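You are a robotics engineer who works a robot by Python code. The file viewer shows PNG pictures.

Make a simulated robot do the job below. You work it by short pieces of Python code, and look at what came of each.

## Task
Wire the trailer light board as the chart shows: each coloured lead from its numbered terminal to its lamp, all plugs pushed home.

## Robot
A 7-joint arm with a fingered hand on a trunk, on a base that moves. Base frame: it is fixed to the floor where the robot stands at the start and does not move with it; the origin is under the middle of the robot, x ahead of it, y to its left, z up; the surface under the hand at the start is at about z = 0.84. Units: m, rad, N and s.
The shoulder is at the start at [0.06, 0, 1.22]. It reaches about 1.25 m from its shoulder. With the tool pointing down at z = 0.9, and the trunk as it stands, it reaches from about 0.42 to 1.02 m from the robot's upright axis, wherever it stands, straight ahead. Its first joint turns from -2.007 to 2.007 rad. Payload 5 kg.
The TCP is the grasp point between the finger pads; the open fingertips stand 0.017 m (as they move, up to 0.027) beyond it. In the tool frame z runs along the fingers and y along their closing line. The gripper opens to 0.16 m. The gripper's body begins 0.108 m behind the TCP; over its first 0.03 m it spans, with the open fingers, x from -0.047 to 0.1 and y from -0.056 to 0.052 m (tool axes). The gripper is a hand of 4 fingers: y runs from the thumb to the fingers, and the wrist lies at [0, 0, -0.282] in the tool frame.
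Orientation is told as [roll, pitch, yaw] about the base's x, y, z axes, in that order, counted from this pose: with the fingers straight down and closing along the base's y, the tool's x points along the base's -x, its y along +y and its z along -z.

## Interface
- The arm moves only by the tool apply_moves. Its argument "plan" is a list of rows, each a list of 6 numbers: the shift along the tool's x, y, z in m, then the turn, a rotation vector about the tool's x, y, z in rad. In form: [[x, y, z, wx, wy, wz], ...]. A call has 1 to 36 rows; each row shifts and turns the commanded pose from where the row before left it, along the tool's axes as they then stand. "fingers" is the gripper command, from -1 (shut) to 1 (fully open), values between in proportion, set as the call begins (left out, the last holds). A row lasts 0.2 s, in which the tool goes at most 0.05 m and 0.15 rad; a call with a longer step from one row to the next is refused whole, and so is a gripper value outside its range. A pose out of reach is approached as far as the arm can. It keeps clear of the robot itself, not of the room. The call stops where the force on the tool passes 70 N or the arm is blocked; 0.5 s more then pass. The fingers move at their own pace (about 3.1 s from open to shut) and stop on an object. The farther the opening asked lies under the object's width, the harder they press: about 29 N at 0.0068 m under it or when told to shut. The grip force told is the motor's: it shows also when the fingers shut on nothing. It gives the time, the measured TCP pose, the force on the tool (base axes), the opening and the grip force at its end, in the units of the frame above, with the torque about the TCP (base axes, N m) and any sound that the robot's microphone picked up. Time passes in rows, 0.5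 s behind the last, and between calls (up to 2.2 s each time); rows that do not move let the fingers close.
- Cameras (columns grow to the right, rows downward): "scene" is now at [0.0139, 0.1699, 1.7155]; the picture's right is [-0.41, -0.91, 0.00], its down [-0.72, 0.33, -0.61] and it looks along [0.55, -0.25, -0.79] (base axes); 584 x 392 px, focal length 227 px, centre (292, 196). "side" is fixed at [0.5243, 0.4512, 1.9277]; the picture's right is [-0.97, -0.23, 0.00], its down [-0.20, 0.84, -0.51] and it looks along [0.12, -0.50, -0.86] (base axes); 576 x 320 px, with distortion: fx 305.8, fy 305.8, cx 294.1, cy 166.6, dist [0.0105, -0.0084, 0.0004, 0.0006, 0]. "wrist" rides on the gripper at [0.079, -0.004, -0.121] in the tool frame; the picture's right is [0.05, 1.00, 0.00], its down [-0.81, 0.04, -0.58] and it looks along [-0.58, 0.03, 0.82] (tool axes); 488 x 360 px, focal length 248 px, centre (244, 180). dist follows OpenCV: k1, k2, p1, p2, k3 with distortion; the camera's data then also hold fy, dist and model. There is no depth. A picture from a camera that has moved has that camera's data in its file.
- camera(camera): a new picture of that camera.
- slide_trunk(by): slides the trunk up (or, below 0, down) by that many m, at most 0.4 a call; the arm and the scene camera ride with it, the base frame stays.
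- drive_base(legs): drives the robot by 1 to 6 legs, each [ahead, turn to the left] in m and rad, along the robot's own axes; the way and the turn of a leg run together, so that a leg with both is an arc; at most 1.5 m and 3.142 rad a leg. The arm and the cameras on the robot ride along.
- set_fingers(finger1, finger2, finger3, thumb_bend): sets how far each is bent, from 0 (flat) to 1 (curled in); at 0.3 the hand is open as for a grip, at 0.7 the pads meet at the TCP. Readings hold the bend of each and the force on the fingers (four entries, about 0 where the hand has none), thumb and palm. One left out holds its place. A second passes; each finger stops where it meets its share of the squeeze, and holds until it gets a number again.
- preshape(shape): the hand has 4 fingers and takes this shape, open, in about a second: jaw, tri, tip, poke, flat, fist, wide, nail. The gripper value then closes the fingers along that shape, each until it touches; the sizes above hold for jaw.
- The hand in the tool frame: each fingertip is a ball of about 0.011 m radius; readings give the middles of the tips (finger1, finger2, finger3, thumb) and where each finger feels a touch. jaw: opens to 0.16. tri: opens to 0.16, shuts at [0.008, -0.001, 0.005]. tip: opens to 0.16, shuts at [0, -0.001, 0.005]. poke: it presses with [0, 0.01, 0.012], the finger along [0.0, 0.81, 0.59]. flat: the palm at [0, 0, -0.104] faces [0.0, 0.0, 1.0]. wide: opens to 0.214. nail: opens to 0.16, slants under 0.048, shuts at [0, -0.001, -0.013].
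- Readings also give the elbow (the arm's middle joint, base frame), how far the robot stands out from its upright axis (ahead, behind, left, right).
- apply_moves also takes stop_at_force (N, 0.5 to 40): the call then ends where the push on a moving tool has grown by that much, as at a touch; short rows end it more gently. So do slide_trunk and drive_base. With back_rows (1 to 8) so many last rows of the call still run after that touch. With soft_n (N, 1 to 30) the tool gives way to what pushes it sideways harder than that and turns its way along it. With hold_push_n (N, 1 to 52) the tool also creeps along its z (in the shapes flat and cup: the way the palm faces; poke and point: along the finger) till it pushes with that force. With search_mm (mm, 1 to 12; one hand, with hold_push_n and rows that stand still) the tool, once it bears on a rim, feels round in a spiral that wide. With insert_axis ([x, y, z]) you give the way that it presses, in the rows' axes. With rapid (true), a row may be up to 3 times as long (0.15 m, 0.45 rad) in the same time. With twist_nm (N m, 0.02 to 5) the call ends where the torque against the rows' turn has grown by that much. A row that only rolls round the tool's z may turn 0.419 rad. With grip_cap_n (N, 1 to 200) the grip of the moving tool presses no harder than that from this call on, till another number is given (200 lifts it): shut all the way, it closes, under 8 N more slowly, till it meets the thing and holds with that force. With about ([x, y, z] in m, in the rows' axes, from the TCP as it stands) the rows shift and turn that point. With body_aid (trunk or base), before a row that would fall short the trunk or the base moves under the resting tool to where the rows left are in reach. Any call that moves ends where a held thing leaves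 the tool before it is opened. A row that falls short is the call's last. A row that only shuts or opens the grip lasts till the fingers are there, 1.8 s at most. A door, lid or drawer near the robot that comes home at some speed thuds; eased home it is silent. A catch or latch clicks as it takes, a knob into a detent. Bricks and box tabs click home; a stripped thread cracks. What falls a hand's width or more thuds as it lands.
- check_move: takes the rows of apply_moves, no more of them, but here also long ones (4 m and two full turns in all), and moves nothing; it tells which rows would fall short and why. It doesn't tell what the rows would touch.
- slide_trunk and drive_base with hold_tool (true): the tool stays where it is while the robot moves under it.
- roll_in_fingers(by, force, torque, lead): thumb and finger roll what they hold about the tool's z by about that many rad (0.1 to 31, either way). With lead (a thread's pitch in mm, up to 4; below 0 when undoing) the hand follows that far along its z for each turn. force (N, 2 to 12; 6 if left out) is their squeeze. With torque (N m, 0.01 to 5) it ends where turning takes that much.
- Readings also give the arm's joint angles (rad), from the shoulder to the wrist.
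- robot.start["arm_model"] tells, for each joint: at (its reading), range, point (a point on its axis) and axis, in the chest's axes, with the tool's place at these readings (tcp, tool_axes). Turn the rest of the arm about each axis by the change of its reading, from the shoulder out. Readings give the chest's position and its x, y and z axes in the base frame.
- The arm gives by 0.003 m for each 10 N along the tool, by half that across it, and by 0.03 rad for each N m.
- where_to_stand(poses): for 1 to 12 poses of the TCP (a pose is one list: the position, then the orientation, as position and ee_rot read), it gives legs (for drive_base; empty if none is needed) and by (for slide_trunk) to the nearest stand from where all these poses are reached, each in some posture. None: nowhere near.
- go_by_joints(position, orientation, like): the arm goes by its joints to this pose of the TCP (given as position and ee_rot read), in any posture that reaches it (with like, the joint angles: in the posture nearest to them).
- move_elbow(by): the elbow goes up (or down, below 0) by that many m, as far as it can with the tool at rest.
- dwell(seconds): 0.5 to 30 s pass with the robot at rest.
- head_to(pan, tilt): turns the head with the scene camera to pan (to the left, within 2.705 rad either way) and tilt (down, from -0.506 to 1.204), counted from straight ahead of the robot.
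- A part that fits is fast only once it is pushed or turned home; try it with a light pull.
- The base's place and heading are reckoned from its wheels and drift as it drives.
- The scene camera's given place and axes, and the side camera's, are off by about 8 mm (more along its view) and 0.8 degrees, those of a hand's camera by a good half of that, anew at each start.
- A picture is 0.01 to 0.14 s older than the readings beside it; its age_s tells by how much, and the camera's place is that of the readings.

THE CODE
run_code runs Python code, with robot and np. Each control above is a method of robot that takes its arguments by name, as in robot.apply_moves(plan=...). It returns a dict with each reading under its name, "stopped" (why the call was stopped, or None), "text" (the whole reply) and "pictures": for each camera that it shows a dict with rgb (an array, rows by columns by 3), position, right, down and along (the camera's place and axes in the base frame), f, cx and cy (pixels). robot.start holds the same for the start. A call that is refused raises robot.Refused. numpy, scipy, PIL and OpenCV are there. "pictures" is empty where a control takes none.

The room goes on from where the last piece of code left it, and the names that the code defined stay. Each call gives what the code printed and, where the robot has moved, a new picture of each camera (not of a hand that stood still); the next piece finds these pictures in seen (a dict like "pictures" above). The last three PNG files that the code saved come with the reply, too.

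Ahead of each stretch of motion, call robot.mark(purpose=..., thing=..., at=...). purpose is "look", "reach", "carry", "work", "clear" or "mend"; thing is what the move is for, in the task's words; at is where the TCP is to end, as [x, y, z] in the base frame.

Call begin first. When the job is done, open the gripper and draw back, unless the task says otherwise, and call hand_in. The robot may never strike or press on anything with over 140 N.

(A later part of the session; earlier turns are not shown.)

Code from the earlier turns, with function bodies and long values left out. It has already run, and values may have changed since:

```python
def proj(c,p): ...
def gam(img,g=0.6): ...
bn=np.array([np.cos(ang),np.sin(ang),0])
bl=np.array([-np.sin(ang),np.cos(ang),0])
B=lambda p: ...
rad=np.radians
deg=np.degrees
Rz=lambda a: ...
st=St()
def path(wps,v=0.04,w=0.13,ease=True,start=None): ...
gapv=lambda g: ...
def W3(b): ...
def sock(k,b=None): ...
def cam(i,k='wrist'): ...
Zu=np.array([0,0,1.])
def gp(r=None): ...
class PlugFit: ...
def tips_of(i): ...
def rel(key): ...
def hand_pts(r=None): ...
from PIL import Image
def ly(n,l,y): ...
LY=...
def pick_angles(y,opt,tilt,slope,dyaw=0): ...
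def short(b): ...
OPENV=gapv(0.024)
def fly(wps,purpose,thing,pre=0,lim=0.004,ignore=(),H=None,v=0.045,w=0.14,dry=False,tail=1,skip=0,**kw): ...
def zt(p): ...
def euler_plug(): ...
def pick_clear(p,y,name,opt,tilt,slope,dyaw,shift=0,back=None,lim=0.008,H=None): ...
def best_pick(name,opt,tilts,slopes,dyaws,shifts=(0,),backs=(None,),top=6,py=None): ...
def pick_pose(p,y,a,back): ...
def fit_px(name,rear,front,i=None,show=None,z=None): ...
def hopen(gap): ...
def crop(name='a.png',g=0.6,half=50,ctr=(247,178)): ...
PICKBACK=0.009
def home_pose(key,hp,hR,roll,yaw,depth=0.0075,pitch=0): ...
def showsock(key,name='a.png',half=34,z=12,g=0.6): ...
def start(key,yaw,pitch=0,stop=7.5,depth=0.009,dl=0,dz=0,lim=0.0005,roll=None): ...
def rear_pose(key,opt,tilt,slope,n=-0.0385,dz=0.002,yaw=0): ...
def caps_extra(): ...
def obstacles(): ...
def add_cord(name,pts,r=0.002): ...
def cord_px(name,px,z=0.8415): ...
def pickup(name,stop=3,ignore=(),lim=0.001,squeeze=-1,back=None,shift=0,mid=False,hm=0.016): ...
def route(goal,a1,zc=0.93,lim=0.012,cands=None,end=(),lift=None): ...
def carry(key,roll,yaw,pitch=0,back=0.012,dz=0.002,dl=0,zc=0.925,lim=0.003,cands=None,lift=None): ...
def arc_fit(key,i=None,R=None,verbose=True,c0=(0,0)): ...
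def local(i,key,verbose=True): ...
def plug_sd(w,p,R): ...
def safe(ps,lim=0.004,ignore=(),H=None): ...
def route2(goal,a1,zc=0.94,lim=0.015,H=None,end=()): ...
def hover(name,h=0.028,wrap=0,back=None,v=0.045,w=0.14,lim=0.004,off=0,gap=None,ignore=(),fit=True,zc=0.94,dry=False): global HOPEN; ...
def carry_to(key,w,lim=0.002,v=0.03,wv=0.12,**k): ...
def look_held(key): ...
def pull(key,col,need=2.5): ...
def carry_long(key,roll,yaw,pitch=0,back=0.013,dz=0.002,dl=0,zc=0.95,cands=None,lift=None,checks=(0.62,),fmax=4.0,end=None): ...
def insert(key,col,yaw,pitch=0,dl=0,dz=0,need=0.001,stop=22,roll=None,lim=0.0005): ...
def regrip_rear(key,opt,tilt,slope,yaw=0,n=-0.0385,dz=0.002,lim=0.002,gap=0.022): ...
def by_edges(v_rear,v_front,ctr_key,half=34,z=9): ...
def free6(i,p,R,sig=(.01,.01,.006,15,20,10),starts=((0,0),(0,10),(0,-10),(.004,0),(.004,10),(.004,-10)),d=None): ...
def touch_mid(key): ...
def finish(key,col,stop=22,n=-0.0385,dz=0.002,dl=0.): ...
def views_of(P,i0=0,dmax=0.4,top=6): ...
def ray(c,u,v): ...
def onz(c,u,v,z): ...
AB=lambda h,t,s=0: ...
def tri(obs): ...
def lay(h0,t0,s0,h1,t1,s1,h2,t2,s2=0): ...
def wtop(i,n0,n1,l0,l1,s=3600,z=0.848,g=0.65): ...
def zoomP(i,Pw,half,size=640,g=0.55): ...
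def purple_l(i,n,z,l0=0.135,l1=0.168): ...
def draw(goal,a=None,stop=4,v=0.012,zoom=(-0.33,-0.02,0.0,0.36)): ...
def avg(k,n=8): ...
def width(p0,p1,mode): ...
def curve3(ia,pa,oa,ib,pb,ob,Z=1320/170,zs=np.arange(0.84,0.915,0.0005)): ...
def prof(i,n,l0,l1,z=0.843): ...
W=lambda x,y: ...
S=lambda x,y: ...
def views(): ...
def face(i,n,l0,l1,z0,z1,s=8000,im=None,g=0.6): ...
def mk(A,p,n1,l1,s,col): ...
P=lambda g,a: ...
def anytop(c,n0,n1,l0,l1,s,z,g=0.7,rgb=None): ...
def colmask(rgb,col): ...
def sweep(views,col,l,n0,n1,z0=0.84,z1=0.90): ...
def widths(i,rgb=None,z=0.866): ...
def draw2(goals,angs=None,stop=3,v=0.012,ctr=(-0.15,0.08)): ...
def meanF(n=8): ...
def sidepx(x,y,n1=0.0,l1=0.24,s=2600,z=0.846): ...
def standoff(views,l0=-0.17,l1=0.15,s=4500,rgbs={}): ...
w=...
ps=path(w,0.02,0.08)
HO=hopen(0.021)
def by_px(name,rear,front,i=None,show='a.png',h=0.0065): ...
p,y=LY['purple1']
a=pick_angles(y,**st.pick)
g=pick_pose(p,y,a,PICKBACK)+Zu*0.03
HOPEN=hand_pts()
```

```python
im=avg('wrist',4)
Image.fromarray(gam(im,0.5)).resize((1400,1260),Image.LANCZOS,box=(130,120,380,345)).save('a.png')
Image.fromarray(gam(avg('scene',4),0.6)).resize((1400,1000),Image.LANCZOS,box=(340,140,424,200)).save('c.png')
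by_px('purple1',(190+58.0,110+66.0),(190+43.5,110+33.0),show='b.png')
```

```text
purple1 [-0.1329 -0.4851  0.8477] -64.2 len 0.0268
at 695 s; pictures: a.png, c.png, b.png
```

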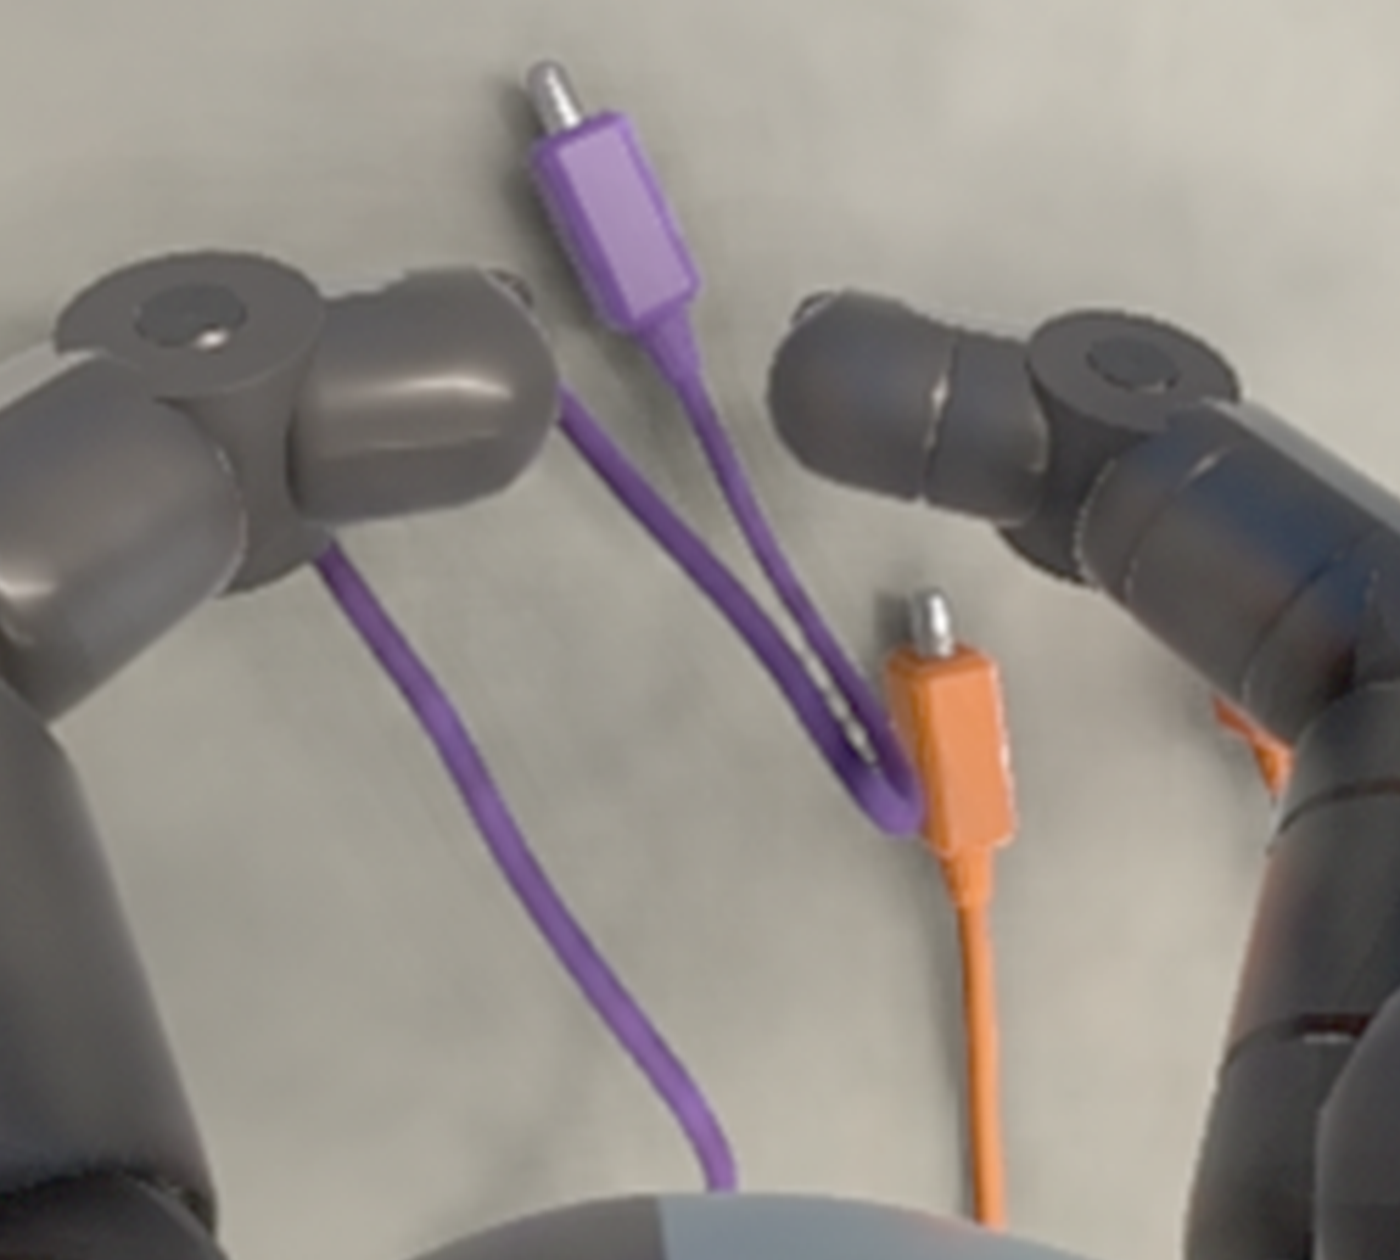

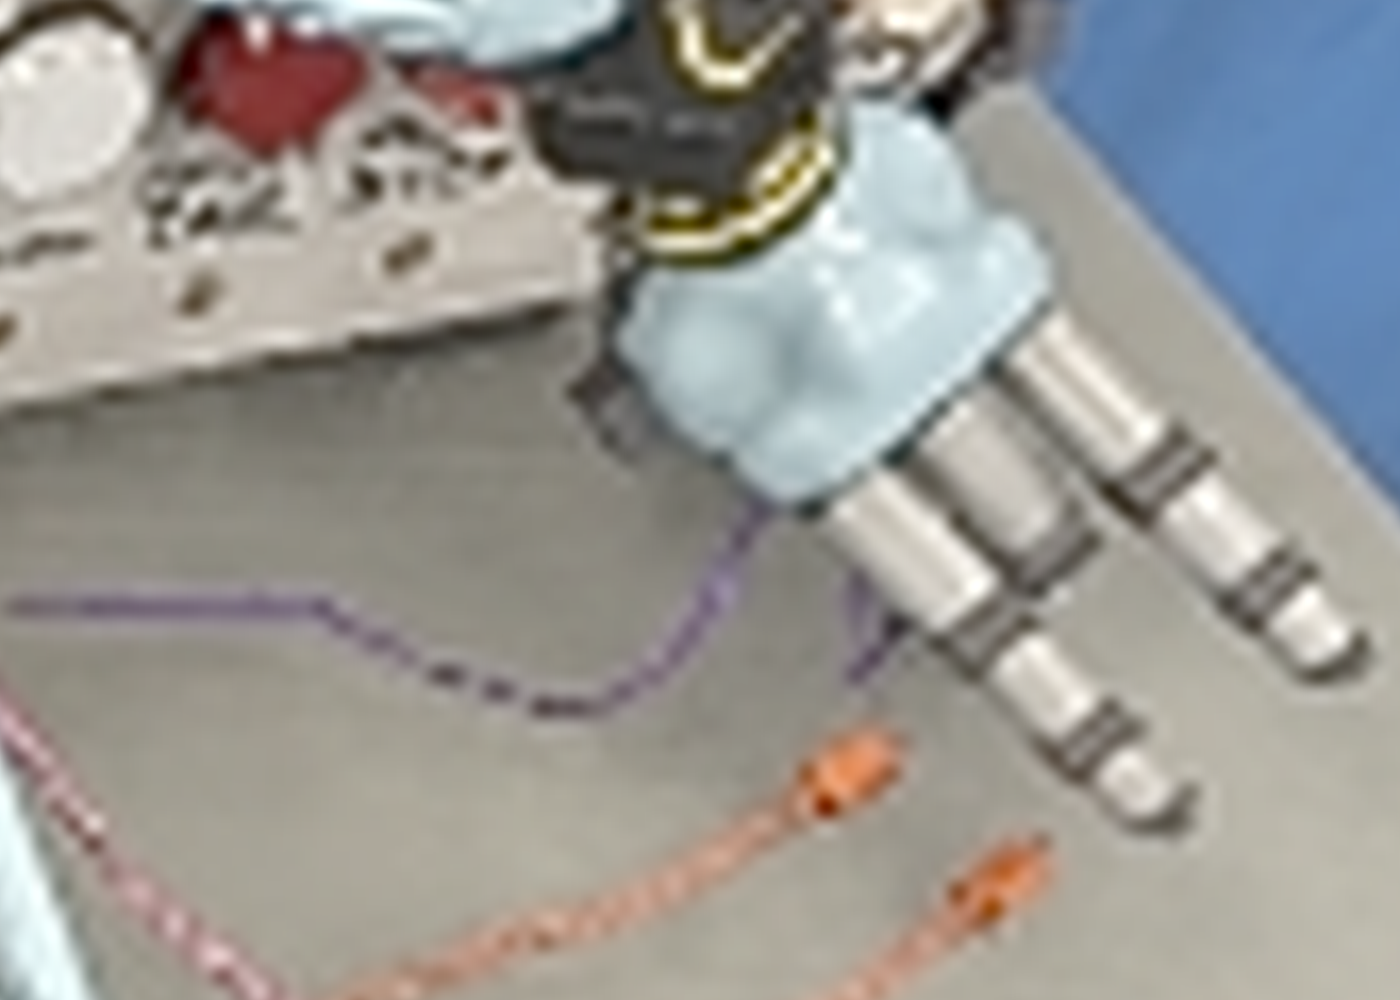

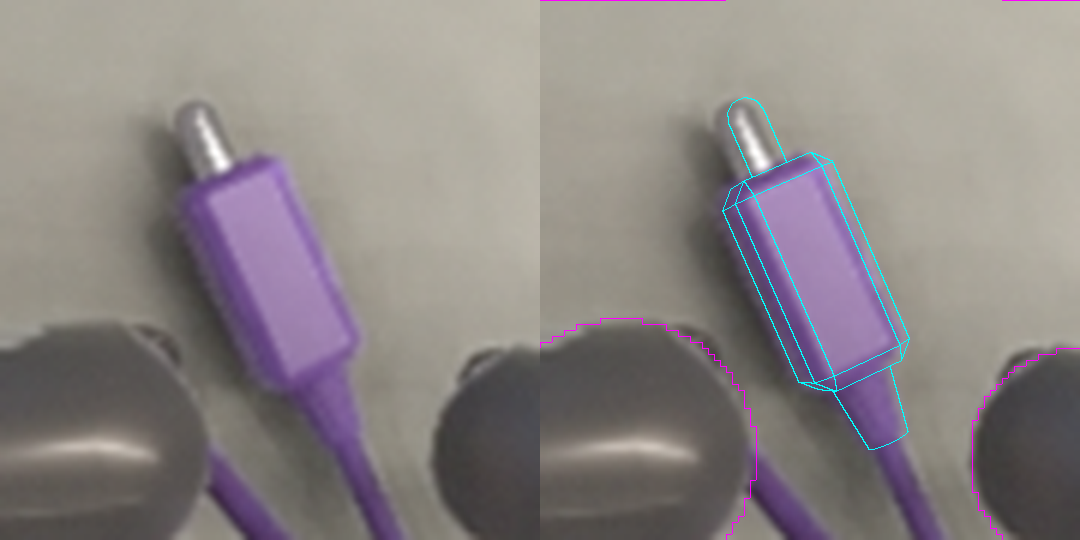

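```python
st.pick=dict(opt='B',tilt=38,slope=6,dyaw=0); p,y=LY['purple1']; a=pick_angles(y,**st.pick); g=pick_pose(p,y,a,PICKBACK)+Zu*0.075+bl*0.015
fly([(g,a)],'mend','purple lead',H=HOPEN,v=0.012,w=0.1,tail=2,fingers=gapv(0.075))
im=avg('wrist',3)
Image.fromarray(gam(im,0.5)).resize((1400,1260),Image.LANCZOS,box=(100,90,400,360)).save('a.png')
```

```text
[238] t 697.5 stop None | G [ 0.5405 -0.6282  0.9329] B [-0.1393 -0.4622  0.9329] angerr [-0.12  0.22 -0.27] read-cam [ 0.   0.4 -0.1] F [0.1, -0.4, -0.1] M [0.03, -0.03, -0.01] gap 0.0758 gf 0.0 ff [0.0, 0.0, 0.1, 0.1, 0.0, 0.1]
    q [0.422, 0.88, -0.497, 1.854, 0.71, -0.089, 1.312] elb [0.4224, -0.1866, 1.5081]
    ['mean force: [-0.12, 0.08, 0.25]']
at 697 s; pictures: scene, wrist, side, a.png
```

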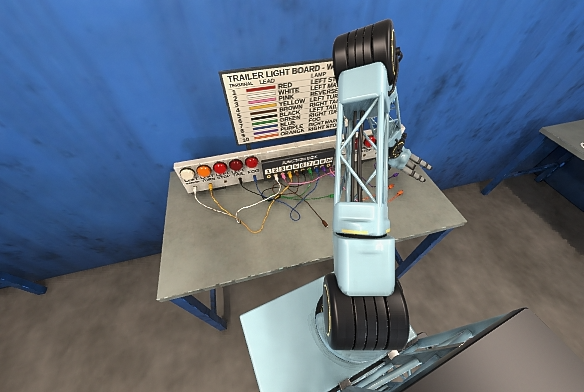

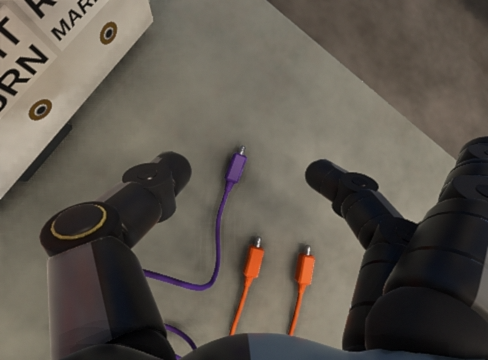

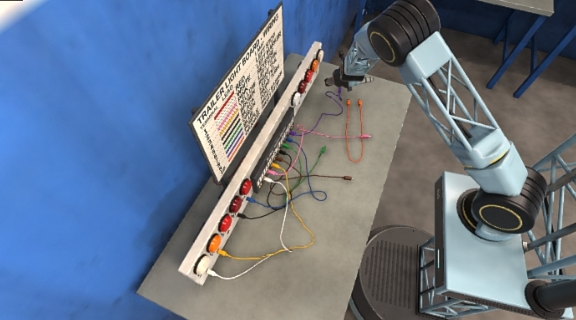

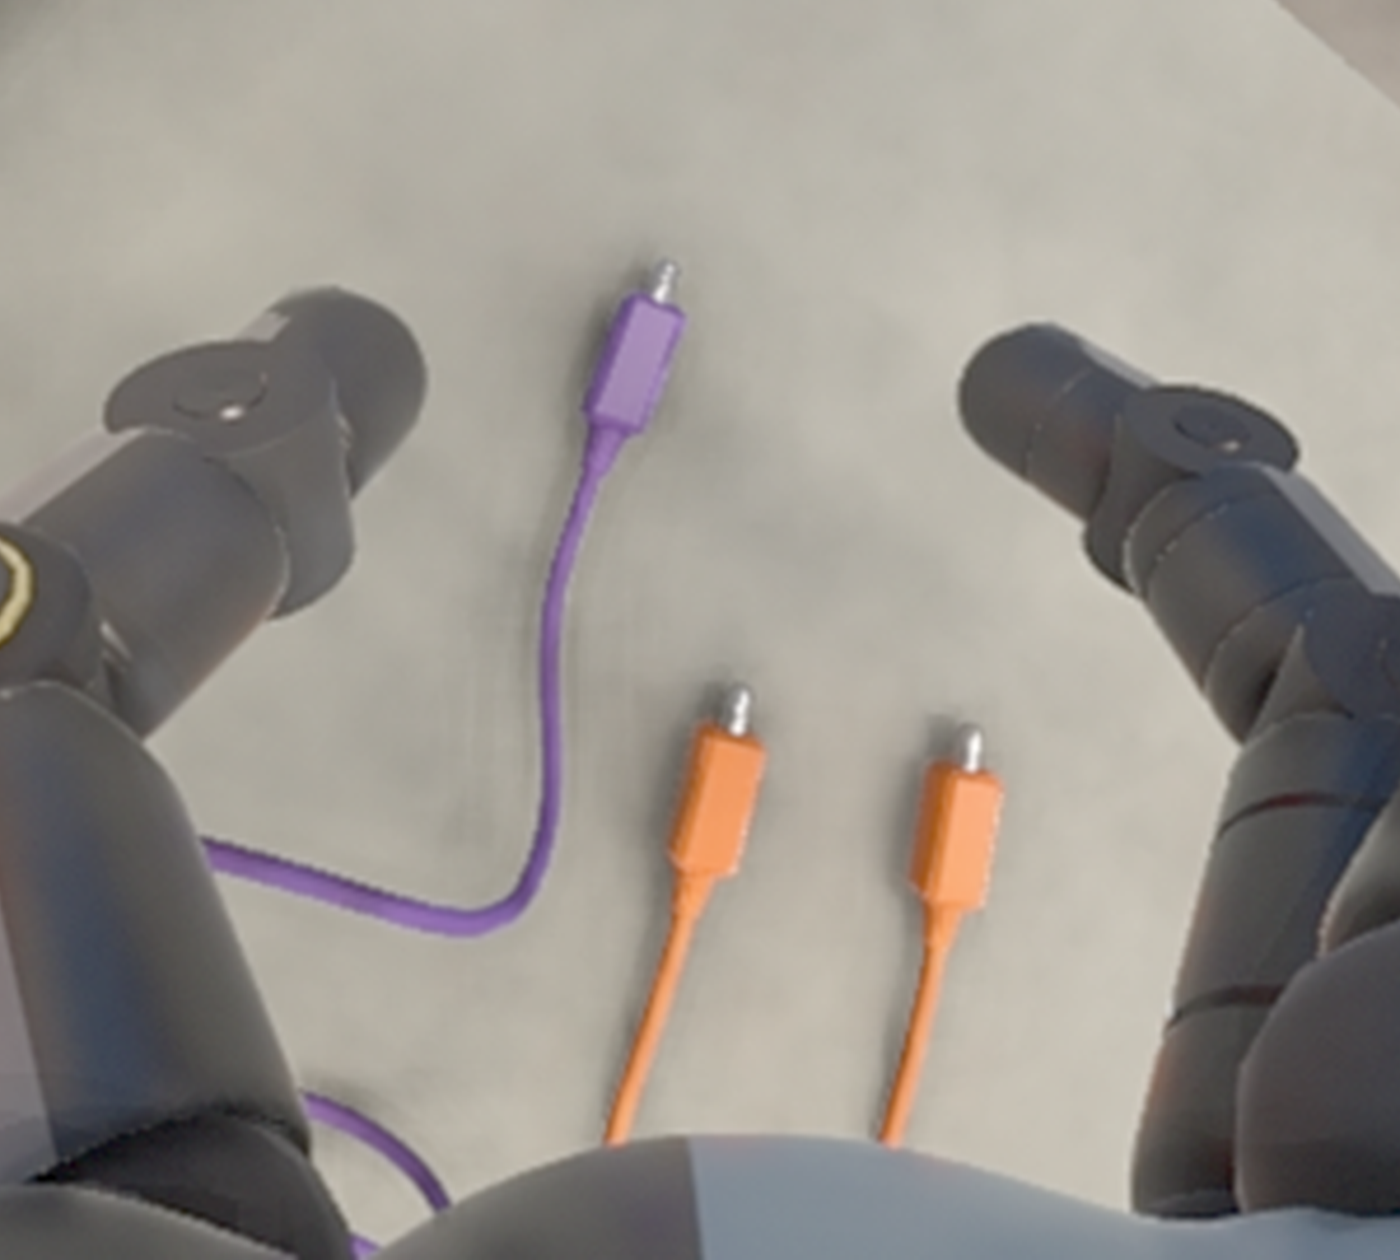

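```python
q=lambda x,y:(100+x/4.667,90+y/4.667)
by_px('orange1',q(700,872),q(735,738),show='b.png'); by_px('orange2',q(945,905),q(966,772),show='c.png')
by_px('purple1',q(611,424),q(655,303),show='a.png')
HOPEN=HO
best_pick('purple1','B',(34,38),(5,7,9),(0,10,-10),top=8)
```

```text
orange1 [-0.198  -0.4209  0.847 ] -80.4 len 0.0273
orange2 [-0.2457 -0.4423  0.8469] -75.5 len 0.0277
purple1 [-0.1325 -0.4839  0.8477] -84.8 len 0.0264
(0.008, 34, 5, 0, 0, None, {})
(0.008, 34, 5, 10, 0, None, {})
(0.008, 34, 7, 0, 0, None, {})
(0.008, 34, 7, 10, 0, None, {})
(0.008, 34, 9, 0, 0, None, {})
(0.008, 34, 9, 10, 0, None, {})
(0.008, 34, 9, -10, 0, None, {})
(0.008, 38, 7, 0, 0, None, {})
at 697 s; pictures: b.png, c.png, a.png
```

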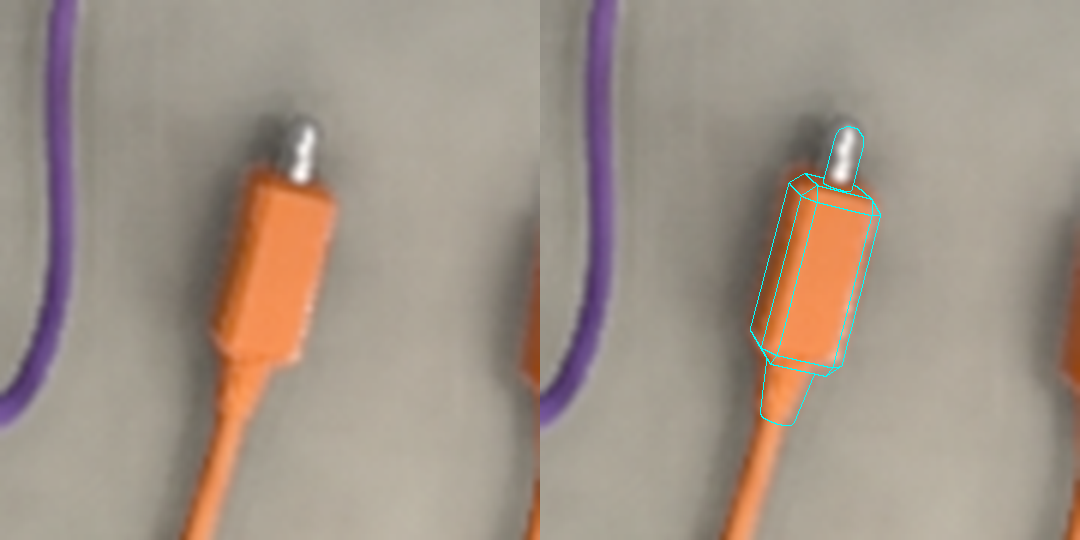

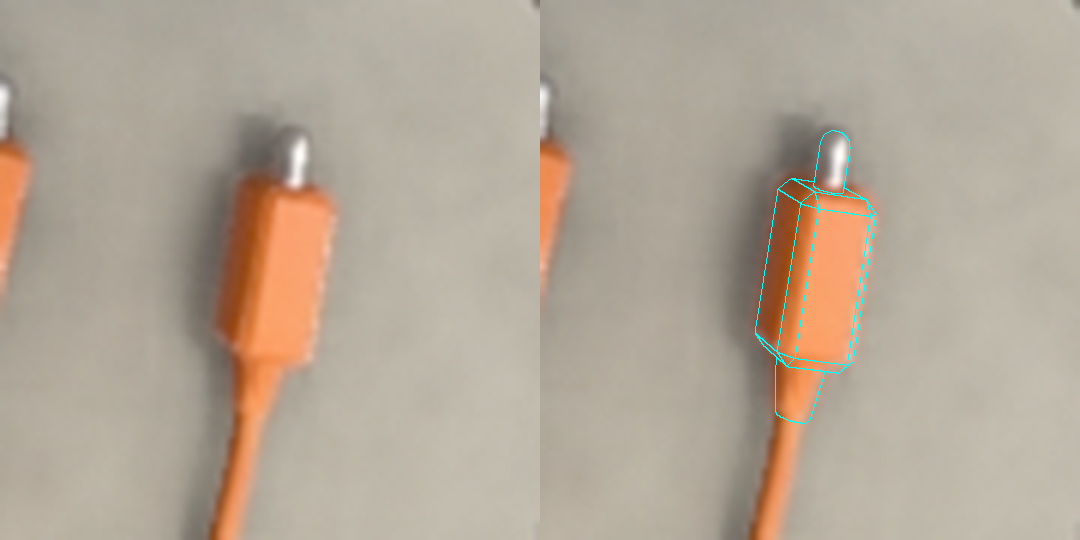

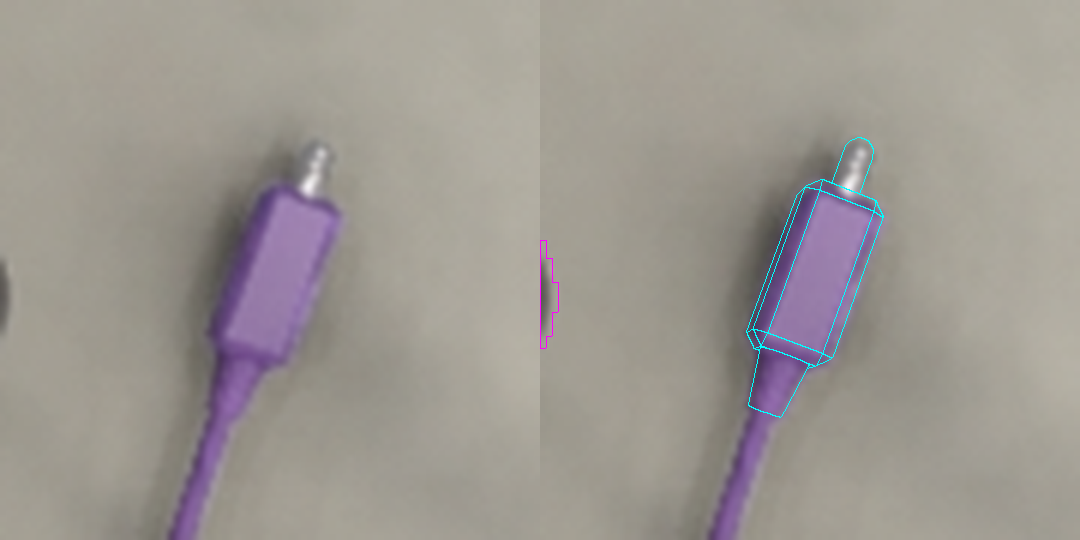

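```python
st.pick=dict(opt='B',tilt=38,slope=7,dyaw=4); p,y=LY['purple1']; a=pick_angles(y,**st.pick); g=pick_pose(p,y,a,PICKBACK)+Zu*0.022
fly([(g+Zu*0.025,st.a*0.3+a*0.7),(g,a)],'reach','purple lead',H=HO,v=0.01,w=0.08,tail=2,fingers=gapv(0.021))
HOPEN=hand_pts()
PlugFit(st.i,p,Rz(rad(y)),tips_of(st.i),half=45).show(p,Rz(rad(y)),'a.png',g=0.6); print(proj(cam(st.i),p))
```

```text
[239] t 699.9 stop None | G [ 0.5451 -0.643   0.8792] B [-0.1323 -0.476   0.8792] angerr [-0.1  -0.2   0.12] read-cam [-0.9  2.1  0.3] F [0.8, -0.1, 0.1] M [0.03, 0.03, 0.03] gap 0.0208 gf 0.1 ff [0.0, 0.1, 0.1, 0.1, 0.0, 0.0]
    q [0.15, 1.208, -0.883, 1.703, 0.946, 0.202, 1.611] elb [0.5287, -0.1022, 1.3678]
    ['mean force: [0.0, 0.01, -0.16]']
[241.2466 180.0377]
at 700 s; pictures: scene, wrist, side, a.png
```

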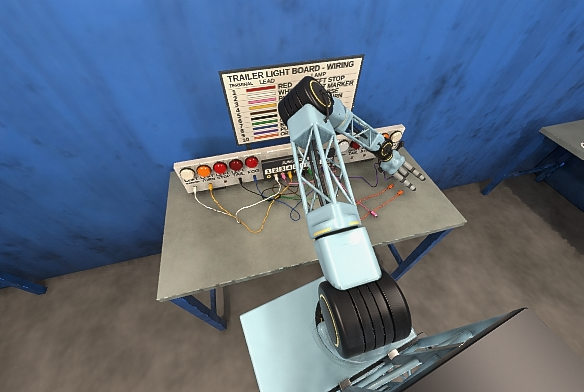

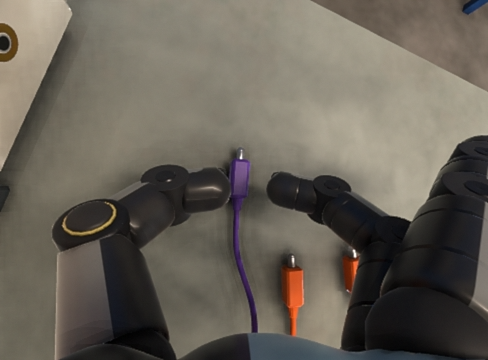

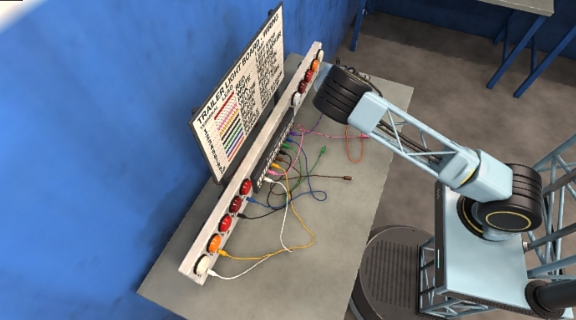

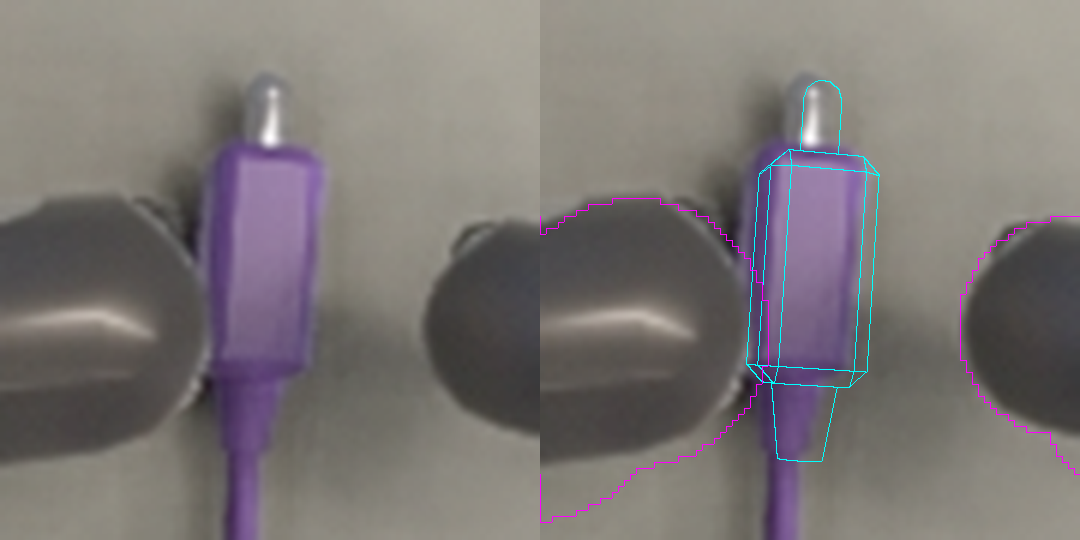

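```python
def shift_px(name,du,dv,dy=0,show=None):
    p,y=LY[name]; c=cam(st.i); u,v=proj(c,p); p2=onz(c,u+du,v+dv,p[2]); LY[name]=(p2,y+dy); print(name,B(p2),y+dy)
    if show: PlugFit(st.i,p2,Rz(rad(y+dy)),tips_of(st.i),half=45).show(p2,Rz(rad(y+dy)),show,g=0.6)
shift_px('purple1',-2.2,-1.2,0,'b.png')
pickup('purple1'); crop()
```

```text
purple1 [-0.1307 -0.4842  0.8477] -84.80699432964197
[240] t 702.3 stop stopped in row 8: the force on the tool changed by as much as was asked; the commanded pose now lies on the row's line, as far along as the tool got | G [ 0.5444 -0.6414  0.8561] B [-0.1332 -0.4745  0.8561] angerr [-0.11 -0.27  0.09] read-cam [-1.1  1.  -0.2] F [-0.4, -0.2, 1.1] M [0.02, -0.04, -0.01] gap 0.0208 gf 0.2 ff [0.0, 0.0, 0.0, 0.0, 1.6, 0.1]
    q [0.166, 1.232, -0.855, 1.689, 0.958, 0.176, 1.611] elb [0.5289, -0.1108, 1.3544]
    ['touch: [-, -, -, [-0.0075, -0.0242, -0.0029]]', "stopped in row 8: the force on the tool changed by as much as was asked; the commanded pose now lies on the row's line, as far along as the tool got"]
   tip heights mm [54.9 17.6 18.9 12.4] touch z [None, None, None, 0.8399] zt 0.8412 off along,across mm -1.0 0.1
[241] t 704.5 stop None | G [ 0.5438 -0.6418  0.8577] B [-0.1337 -0.475   0.8577] angerr [-0.16 -0.13  0.17] read-cam [-1.   0.7 -0.7] F [0.6, 0.8, 1.9] M [0.02, 0.01, 0.01] gap 0.1283 gf 20.0 ff [0.0, 20.5, 0.0, 0.1, 19.2, 0.0]
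    q [0.168, 1.23, -0.853, 1.691, 0.958, 0.176, 1.609] elb [0.5285, -0.1136, 1.3564]
    ['mean force: [-0.18, -0.17, 1.99]', 'touch: [-, [-0.0007, 0.0044, -0.0061], -, [-0.0043, -0.0081, -0.0049]]']
   tips [-0.0004, 0.0124, -0.0117] [0.0004, -0.0162, -0.014] behind centre mm 9.8
held: shift mm [ 1.8  0.4 -0.3] rot [1.8 1.  0.4] cost 14698 [15807, 15776, 16907, 16012, 17163] tips mid in plug mm [-11.6   0.9  10.5]
   plug roll,pitch,yaw [ -5.1   1.  -80.3] pinch square to -80.8
at 705 s; pictures: scene, wrist, side, b.png, a.png
```

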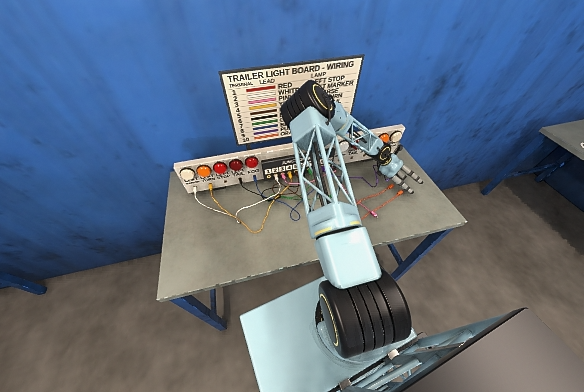

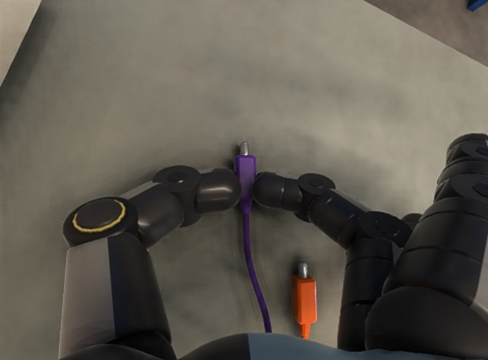

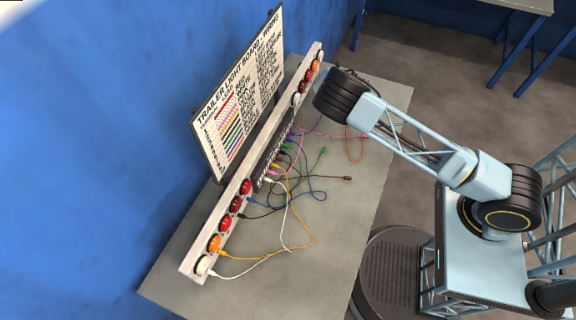

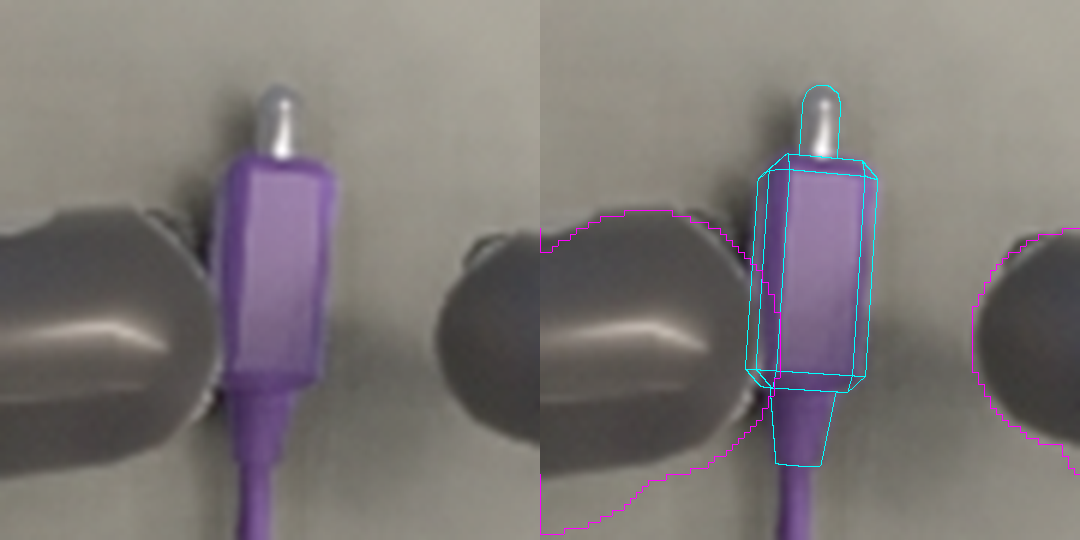

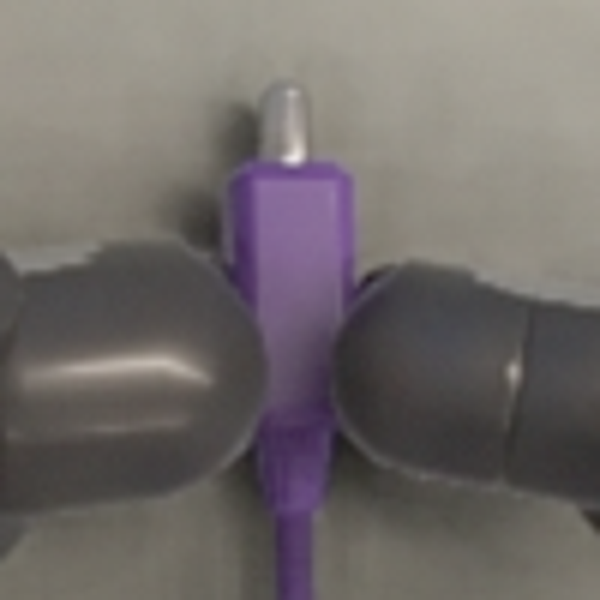

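```python
st.thing='purple lead'
for yaw in (0,-2,-4):
    p_,R_=home_pose('RMARK',st.hp,st.hR,-2,yaw,depth=0.003); print(yaw,short(safe([(p_,R_)],0.012)))
carry('RMARK',-2,-2,back=0.012,dz=0.002,zc=0.905,cands=[(.5,.5,0),(.5,.6,0),(.4,.6,0),(.35,.65,0)])
```

```text
0 {}
-2 {}
-4 {}
via (0.5, 0.5, 0) wrist dist 0.673 {}
[242] t 707.8 stop None | G [ 0.6578 -0.6873  0.8956] B [-0.0136 -0.5004  0.8956] angerr [ 0.25  0.16 -0.33] read-cam [-0.3  0.7  0.2] F [0.3, 0.1, 0.2] M [0.02, -0.01, -0.01] gap 0.1297 gf 18.9 ff [0.0, 19.5, 0.0, 0.0, 17.9, 0.0]
    q [1.358, 1.052, 0.562, 1.571, -0.305, 0.061, 0.906] elb [0.179, -0.4386, 1.4327]
    ['mean force: [0.47, 0.05, 0.27]', 'touch: [-, [-0.0004, 0.0051, -0.0048], -, [-0.0027, -0.0078, -0.0048]]']
   arc RMARK l,z mm [-0.1 -4. ] R 8.25 inliers 47 of 62
held: shift mm [-2.3  0.3 -0.6] rot [0.6 0.9 0.2] cost 11550 [11852, 11840, 11849] tips mid in plug mm [-9.3  0.6 11.1]
pin tip from RMARK: n -16.0 l 0.8 z 4.1 mm; roll,pitch,yaw [-1.2  1.1 -2.2]
at 708 s; pictures: scene, wrist, side, a.png
```

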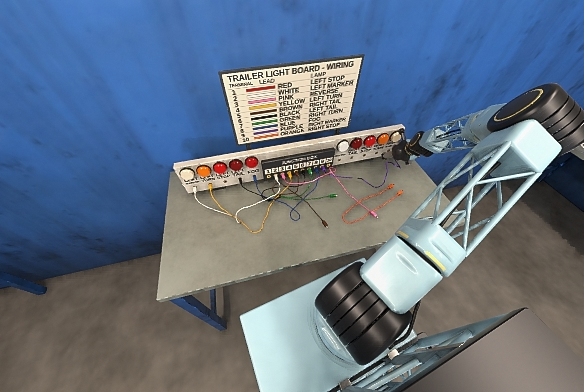

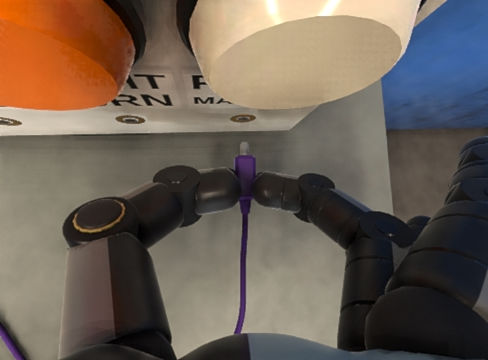

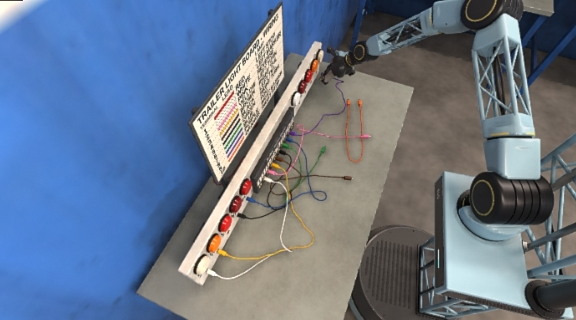

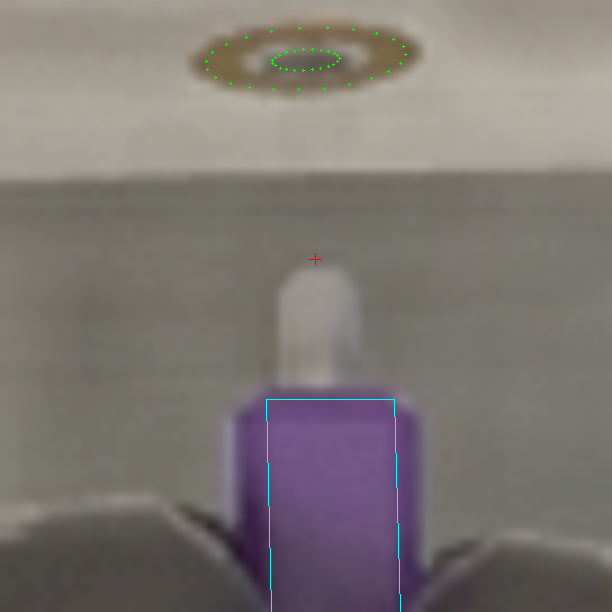

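```python
for i in (228,236,238,239,242):
    for k in ('REV','RTAIL','RSTOP','RTURN','RMARK'):
        c=cam(i); u,v=proj(c,sock(k))
        if 8<u<480 and 8<v<350 and (sock(k)-np.array(c['position']))@np.array(c['along'])>0:
            r_=arc_fit(k,i,verbose=False); print(i,k,B(np.array(c['position'])),None if not r_ else ((np.array(r_[0])*1e3).round(1),r_[1]))
```

```text
228 REV [-0.1126 -0.3131  1.1544] (array([1.2, 0.2]), np.int64(70))
228 RTAIL [-0.1126 -0.3131  1.1544] (array([0.9, 0.1]), np.int64(70))
236 RSTOP [-0.0628 -0.3404  1.0288] (array([ 0.9, -1.3]), np.int64(72))
238 RTURN [-0.116  -0.4438  1.0783] (array([ 0.2, -2.6]), np.int64(71))
238 RMARK [-0.116  -0.4438  1.0783] (array([-0.5, -2.5]), np.int64(72))
242 RTURN [-0.0513 -0.4748  1.0528] (array([ 1.6, -3.9]), np.int64(54))
242 RMARK [-0.0513 -0.4748  1.0528] (array([-0.1, -4. ]), np.int64(47))
at 708 s; pictures: none, as the robot has not moved
```

```python
SOFF={'RMARK':bn*0.001-bl*0.0002-Zu*0.0006}
st.soff=SOFF['RMARK'].copy(); start('RMARK',yaw=-2,roll=-2,dz=0.0003); st.soff=SOFF['RMARK'].copy(); rel('RMARK')
```

```text
[243] t 710.2 stop stopped in row 10: the force on the tool changed by as much as was asked; the commanded pose now lies on the row's line, as far along as the tool got | G [ 0.6761 -0.6898  0.8923] B [ 0.0048 -0.4997  0.8923] angerr [-0.05 -0.11  0.43] read-cam [-1.3  0.5  0.1] F [-1.2, 2.3, 0.3] M [-0.02, 0.01, 0.04] gap 0.1315 gf 19.9 ff [0.0, 19.5, 0.0, 0.0, 20.4, 0.0]
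    q [1.339, 1.077, 0.564, 1.536, -0.305, 0.047, 0.894] elb [0.1869, -0.437, 1.4203]
    ['touch: [-, [-0.0016, 0.0048, -0.0036], -, [0.0009, -0.0079, -0.003]]', "stopped in row 10: the force on the tool changed by as much as was asked; the commanded pose now lies on the row's line, as far along as the tool got"]
   arc: too few points 0
   socket offset from 1 neighbours [0.9 1. ]
pin tip from RMARK: n 4.8 l -0.0 z -3.0 mm; roll,pitch,yaw [-2.  -0.1 -1.6]
pin tip from RMARK: n 3.8 l 1.1 z -1.4 mm; roll,pitch,yaw [-2.  -0.1 -1.6]
at 710 s; pictures: scene, wrist, side, a.png
```

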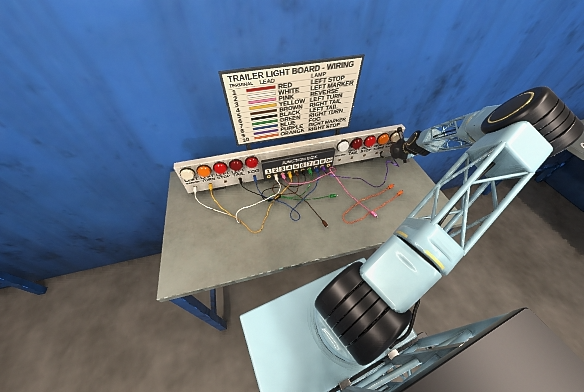

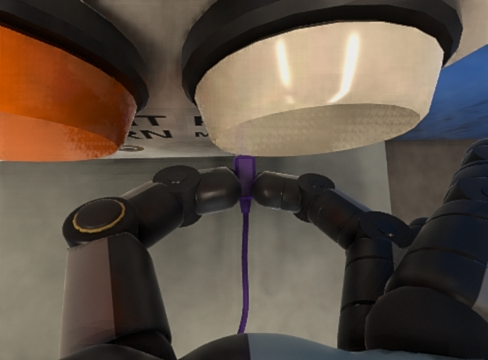

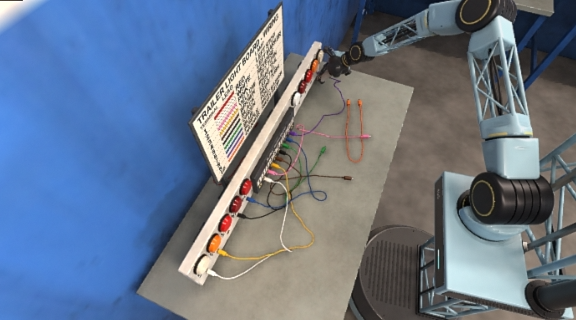

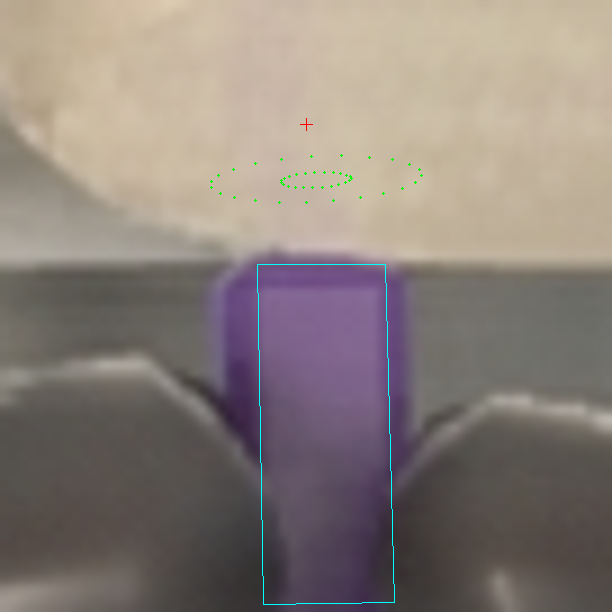

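```python
st.soff=SOFF['RMARK']+bl*0.0005
regrip_rear('RMARK','B',46,2,yaw=-2,n=-0.038,dz=0.0035); st.soff=SOFF['RMARK']+bl*0.0005
Image.fromarray(gam(avg('wrist',3),0.55)).resize((1000,1000),Image.LANCZOS,box=(195,115,295,215)).save('a.png')
```

```text
[244] t 713.2 stop None | G [ 0.6341 -0.6836  0.8982] B [-0.0376 -0.5008  0.8982] angerr [ 0.11  0.23 -0.02] read-cam [-0.8  0.3 -0. ] F [-0.8, -0.1, -0.1] M [-0.01, 0.0, -0.02] gap 0.0215 gf 0.1 ff [0.1, 0.0, 0.1, 0.0, 0.1, 0.1]
    q [1.475, 1.159, 0.712, 1.56, -0.354, 0.009, 0.827] elb [0.1324, -0.4648, 1.3834]
   arc RMARK l,z mm [ 1.5 -1.1] R 8.25 inliers 56 of 62
   tips [[-38.5, -23.8, 5.3], [-36.6, 21.6, 2.4]]
at 713 s; pictures: scene, wrist, side, a.png
```

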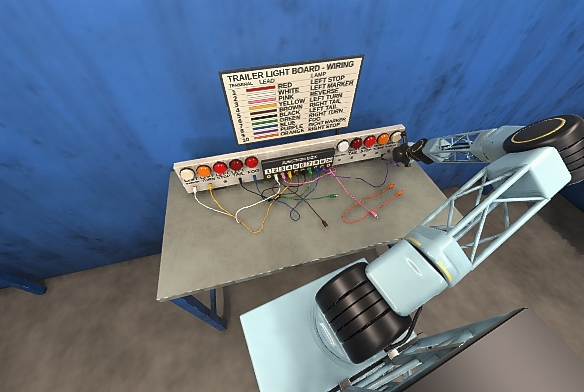

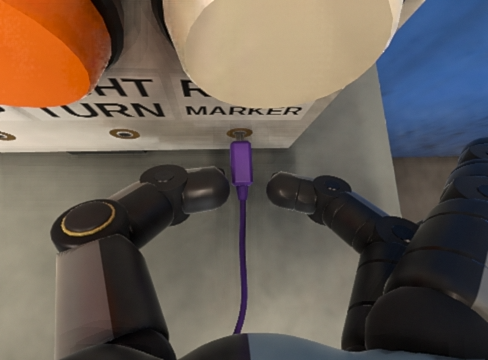

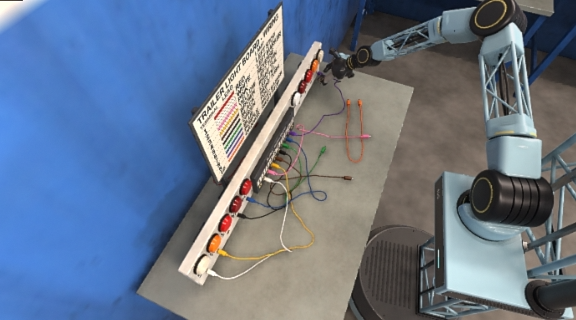

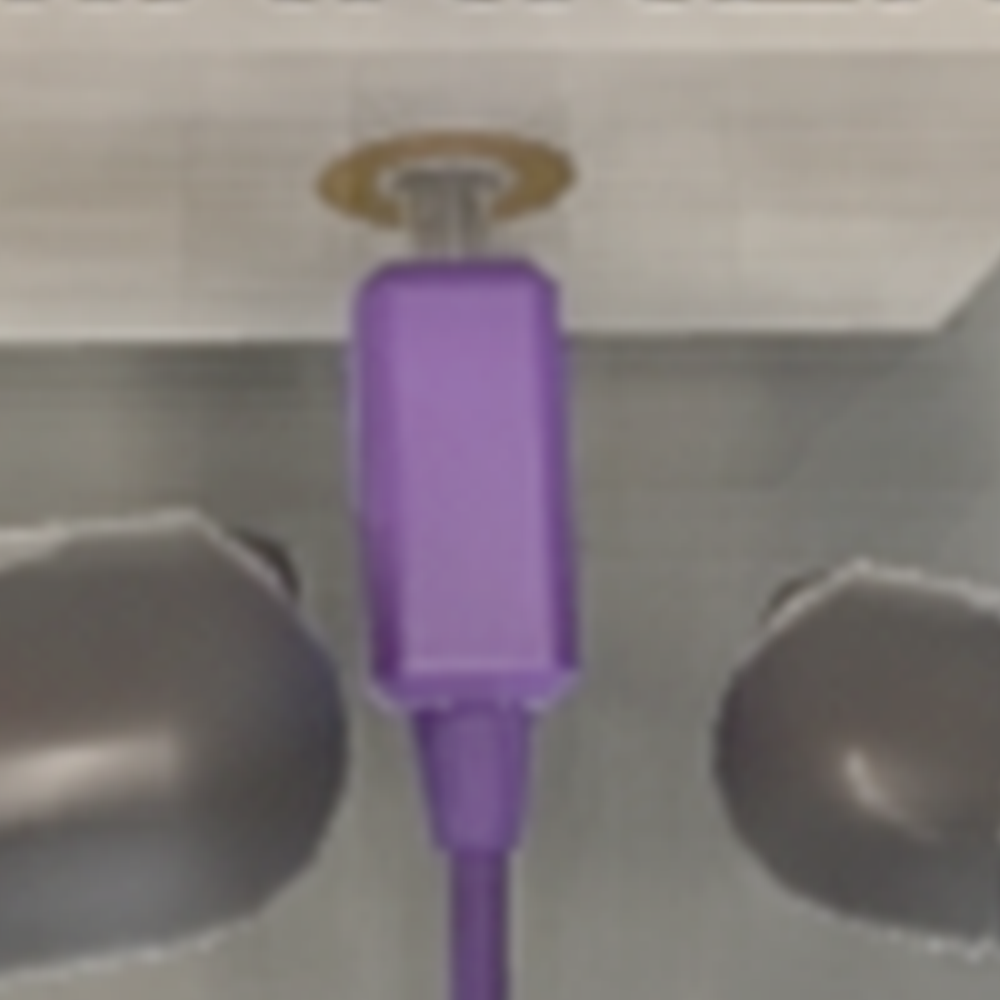

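```python
st.soff=bn*0.001+bl*0.0019-Zu*0.0006
finish('RMARK','purple',n=-0.0385,dz=0.003)
```

```text
trim mm [ 0.2  3.4 -1.5]
   squeeze 29.0 [0.22, 0.74, 0.24, 0.59]
[245] t 716.2 stop None | G [ 0.6356 -0.6796  0.898 ] B [-0.0369 -0.4966  0.898 ] angerr [ 0.06  0.14 -0.15] read-cam [-1.8  1.  -1.8] F [-1.6, -2.0, -0.5] M [0.01, -0.07, -0.09] gap 0.1301 gf 23.0 ff [0.0, 23.8, 0.0, 0.0, 21.8, 0.1]
    q [1.47, 1.155, 0.705, 1.571, -0.349, -0.003, 0.829] elb [0.1353, -0.4671, 1.3885]
    ['mean force: [-1.07, -1.34, 0.28]', 'touch: [-, [0.002, 0.0048, -0.0057], -, [0.0013, -0.0078, -0.0075]]']
   pinch at [-33.3   1.4   0.2] centring [-1.1  0.2]
[246] t 718.2 stop stopped in row 8: the force on the tool changed by as much as was asked; the commanded pose now lies on the row's line, as far along as the tool got | G [ 0.6411 -0.6812  0.8987] B [-0.0312 -0.4973  0.8987] angerr [0.04 0.13 0.06] read-cam [-1.   0.6 -0.5] F [-6.4, -0.6, 2.6] M [-0.01, -0.06, 0.02] gap 0.13 gf 25.9 ff [0.1, 27.8, 0.0, 0.0, 25.1, 0.0]
    q [1.461, 1.161, 0.707, 1.553, -0.346, 0.005, 0.826] elb [0.1389, -0.4637, 1.3848]
    ['touch: [-, [0.0019, 0.0062, -0.0083], -, [0.0029, -0.0083, -0.0086]]', 'heard: snap', "stopped in row 8: the force on the tool changed by as much as was asked; the commanded pose now lies on the row's line, as far along as the tool got"]
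   moved n,l,z mm [ 5.7 -0.7  0.7] SNAP
[247] t 719.2 stop None | G [ 0.6413 -0.682   0.8975] B [-0.0308 -0.4979  0.8975] angerr [0.04 0.16 0.02] read-cam [-1.7  1.6  0.8] F [2.9, -2.3, 2.1] M [0.01, 0.01, -0.05] gap 0.1296 gf 22.0 ff [0.1, 23.9, 0.1, 0.1, 20.5, 0.0]
    q [1.461, 1.157, 0.705, 1.559, -0.342, 0.002, 0.826] elb [0.142, -0.4637, 1.3885]
    ['mean force: [3.08, -2.76, 1.62]', 'touch: [-, [0.004, 0.0055, -0.007], -, [0.0032, -0.0074, -0.0083]]']
   pull N 3.3 hand came back mm -0.3
at 719 s; pictures: scene, wrist, side, a.png
```

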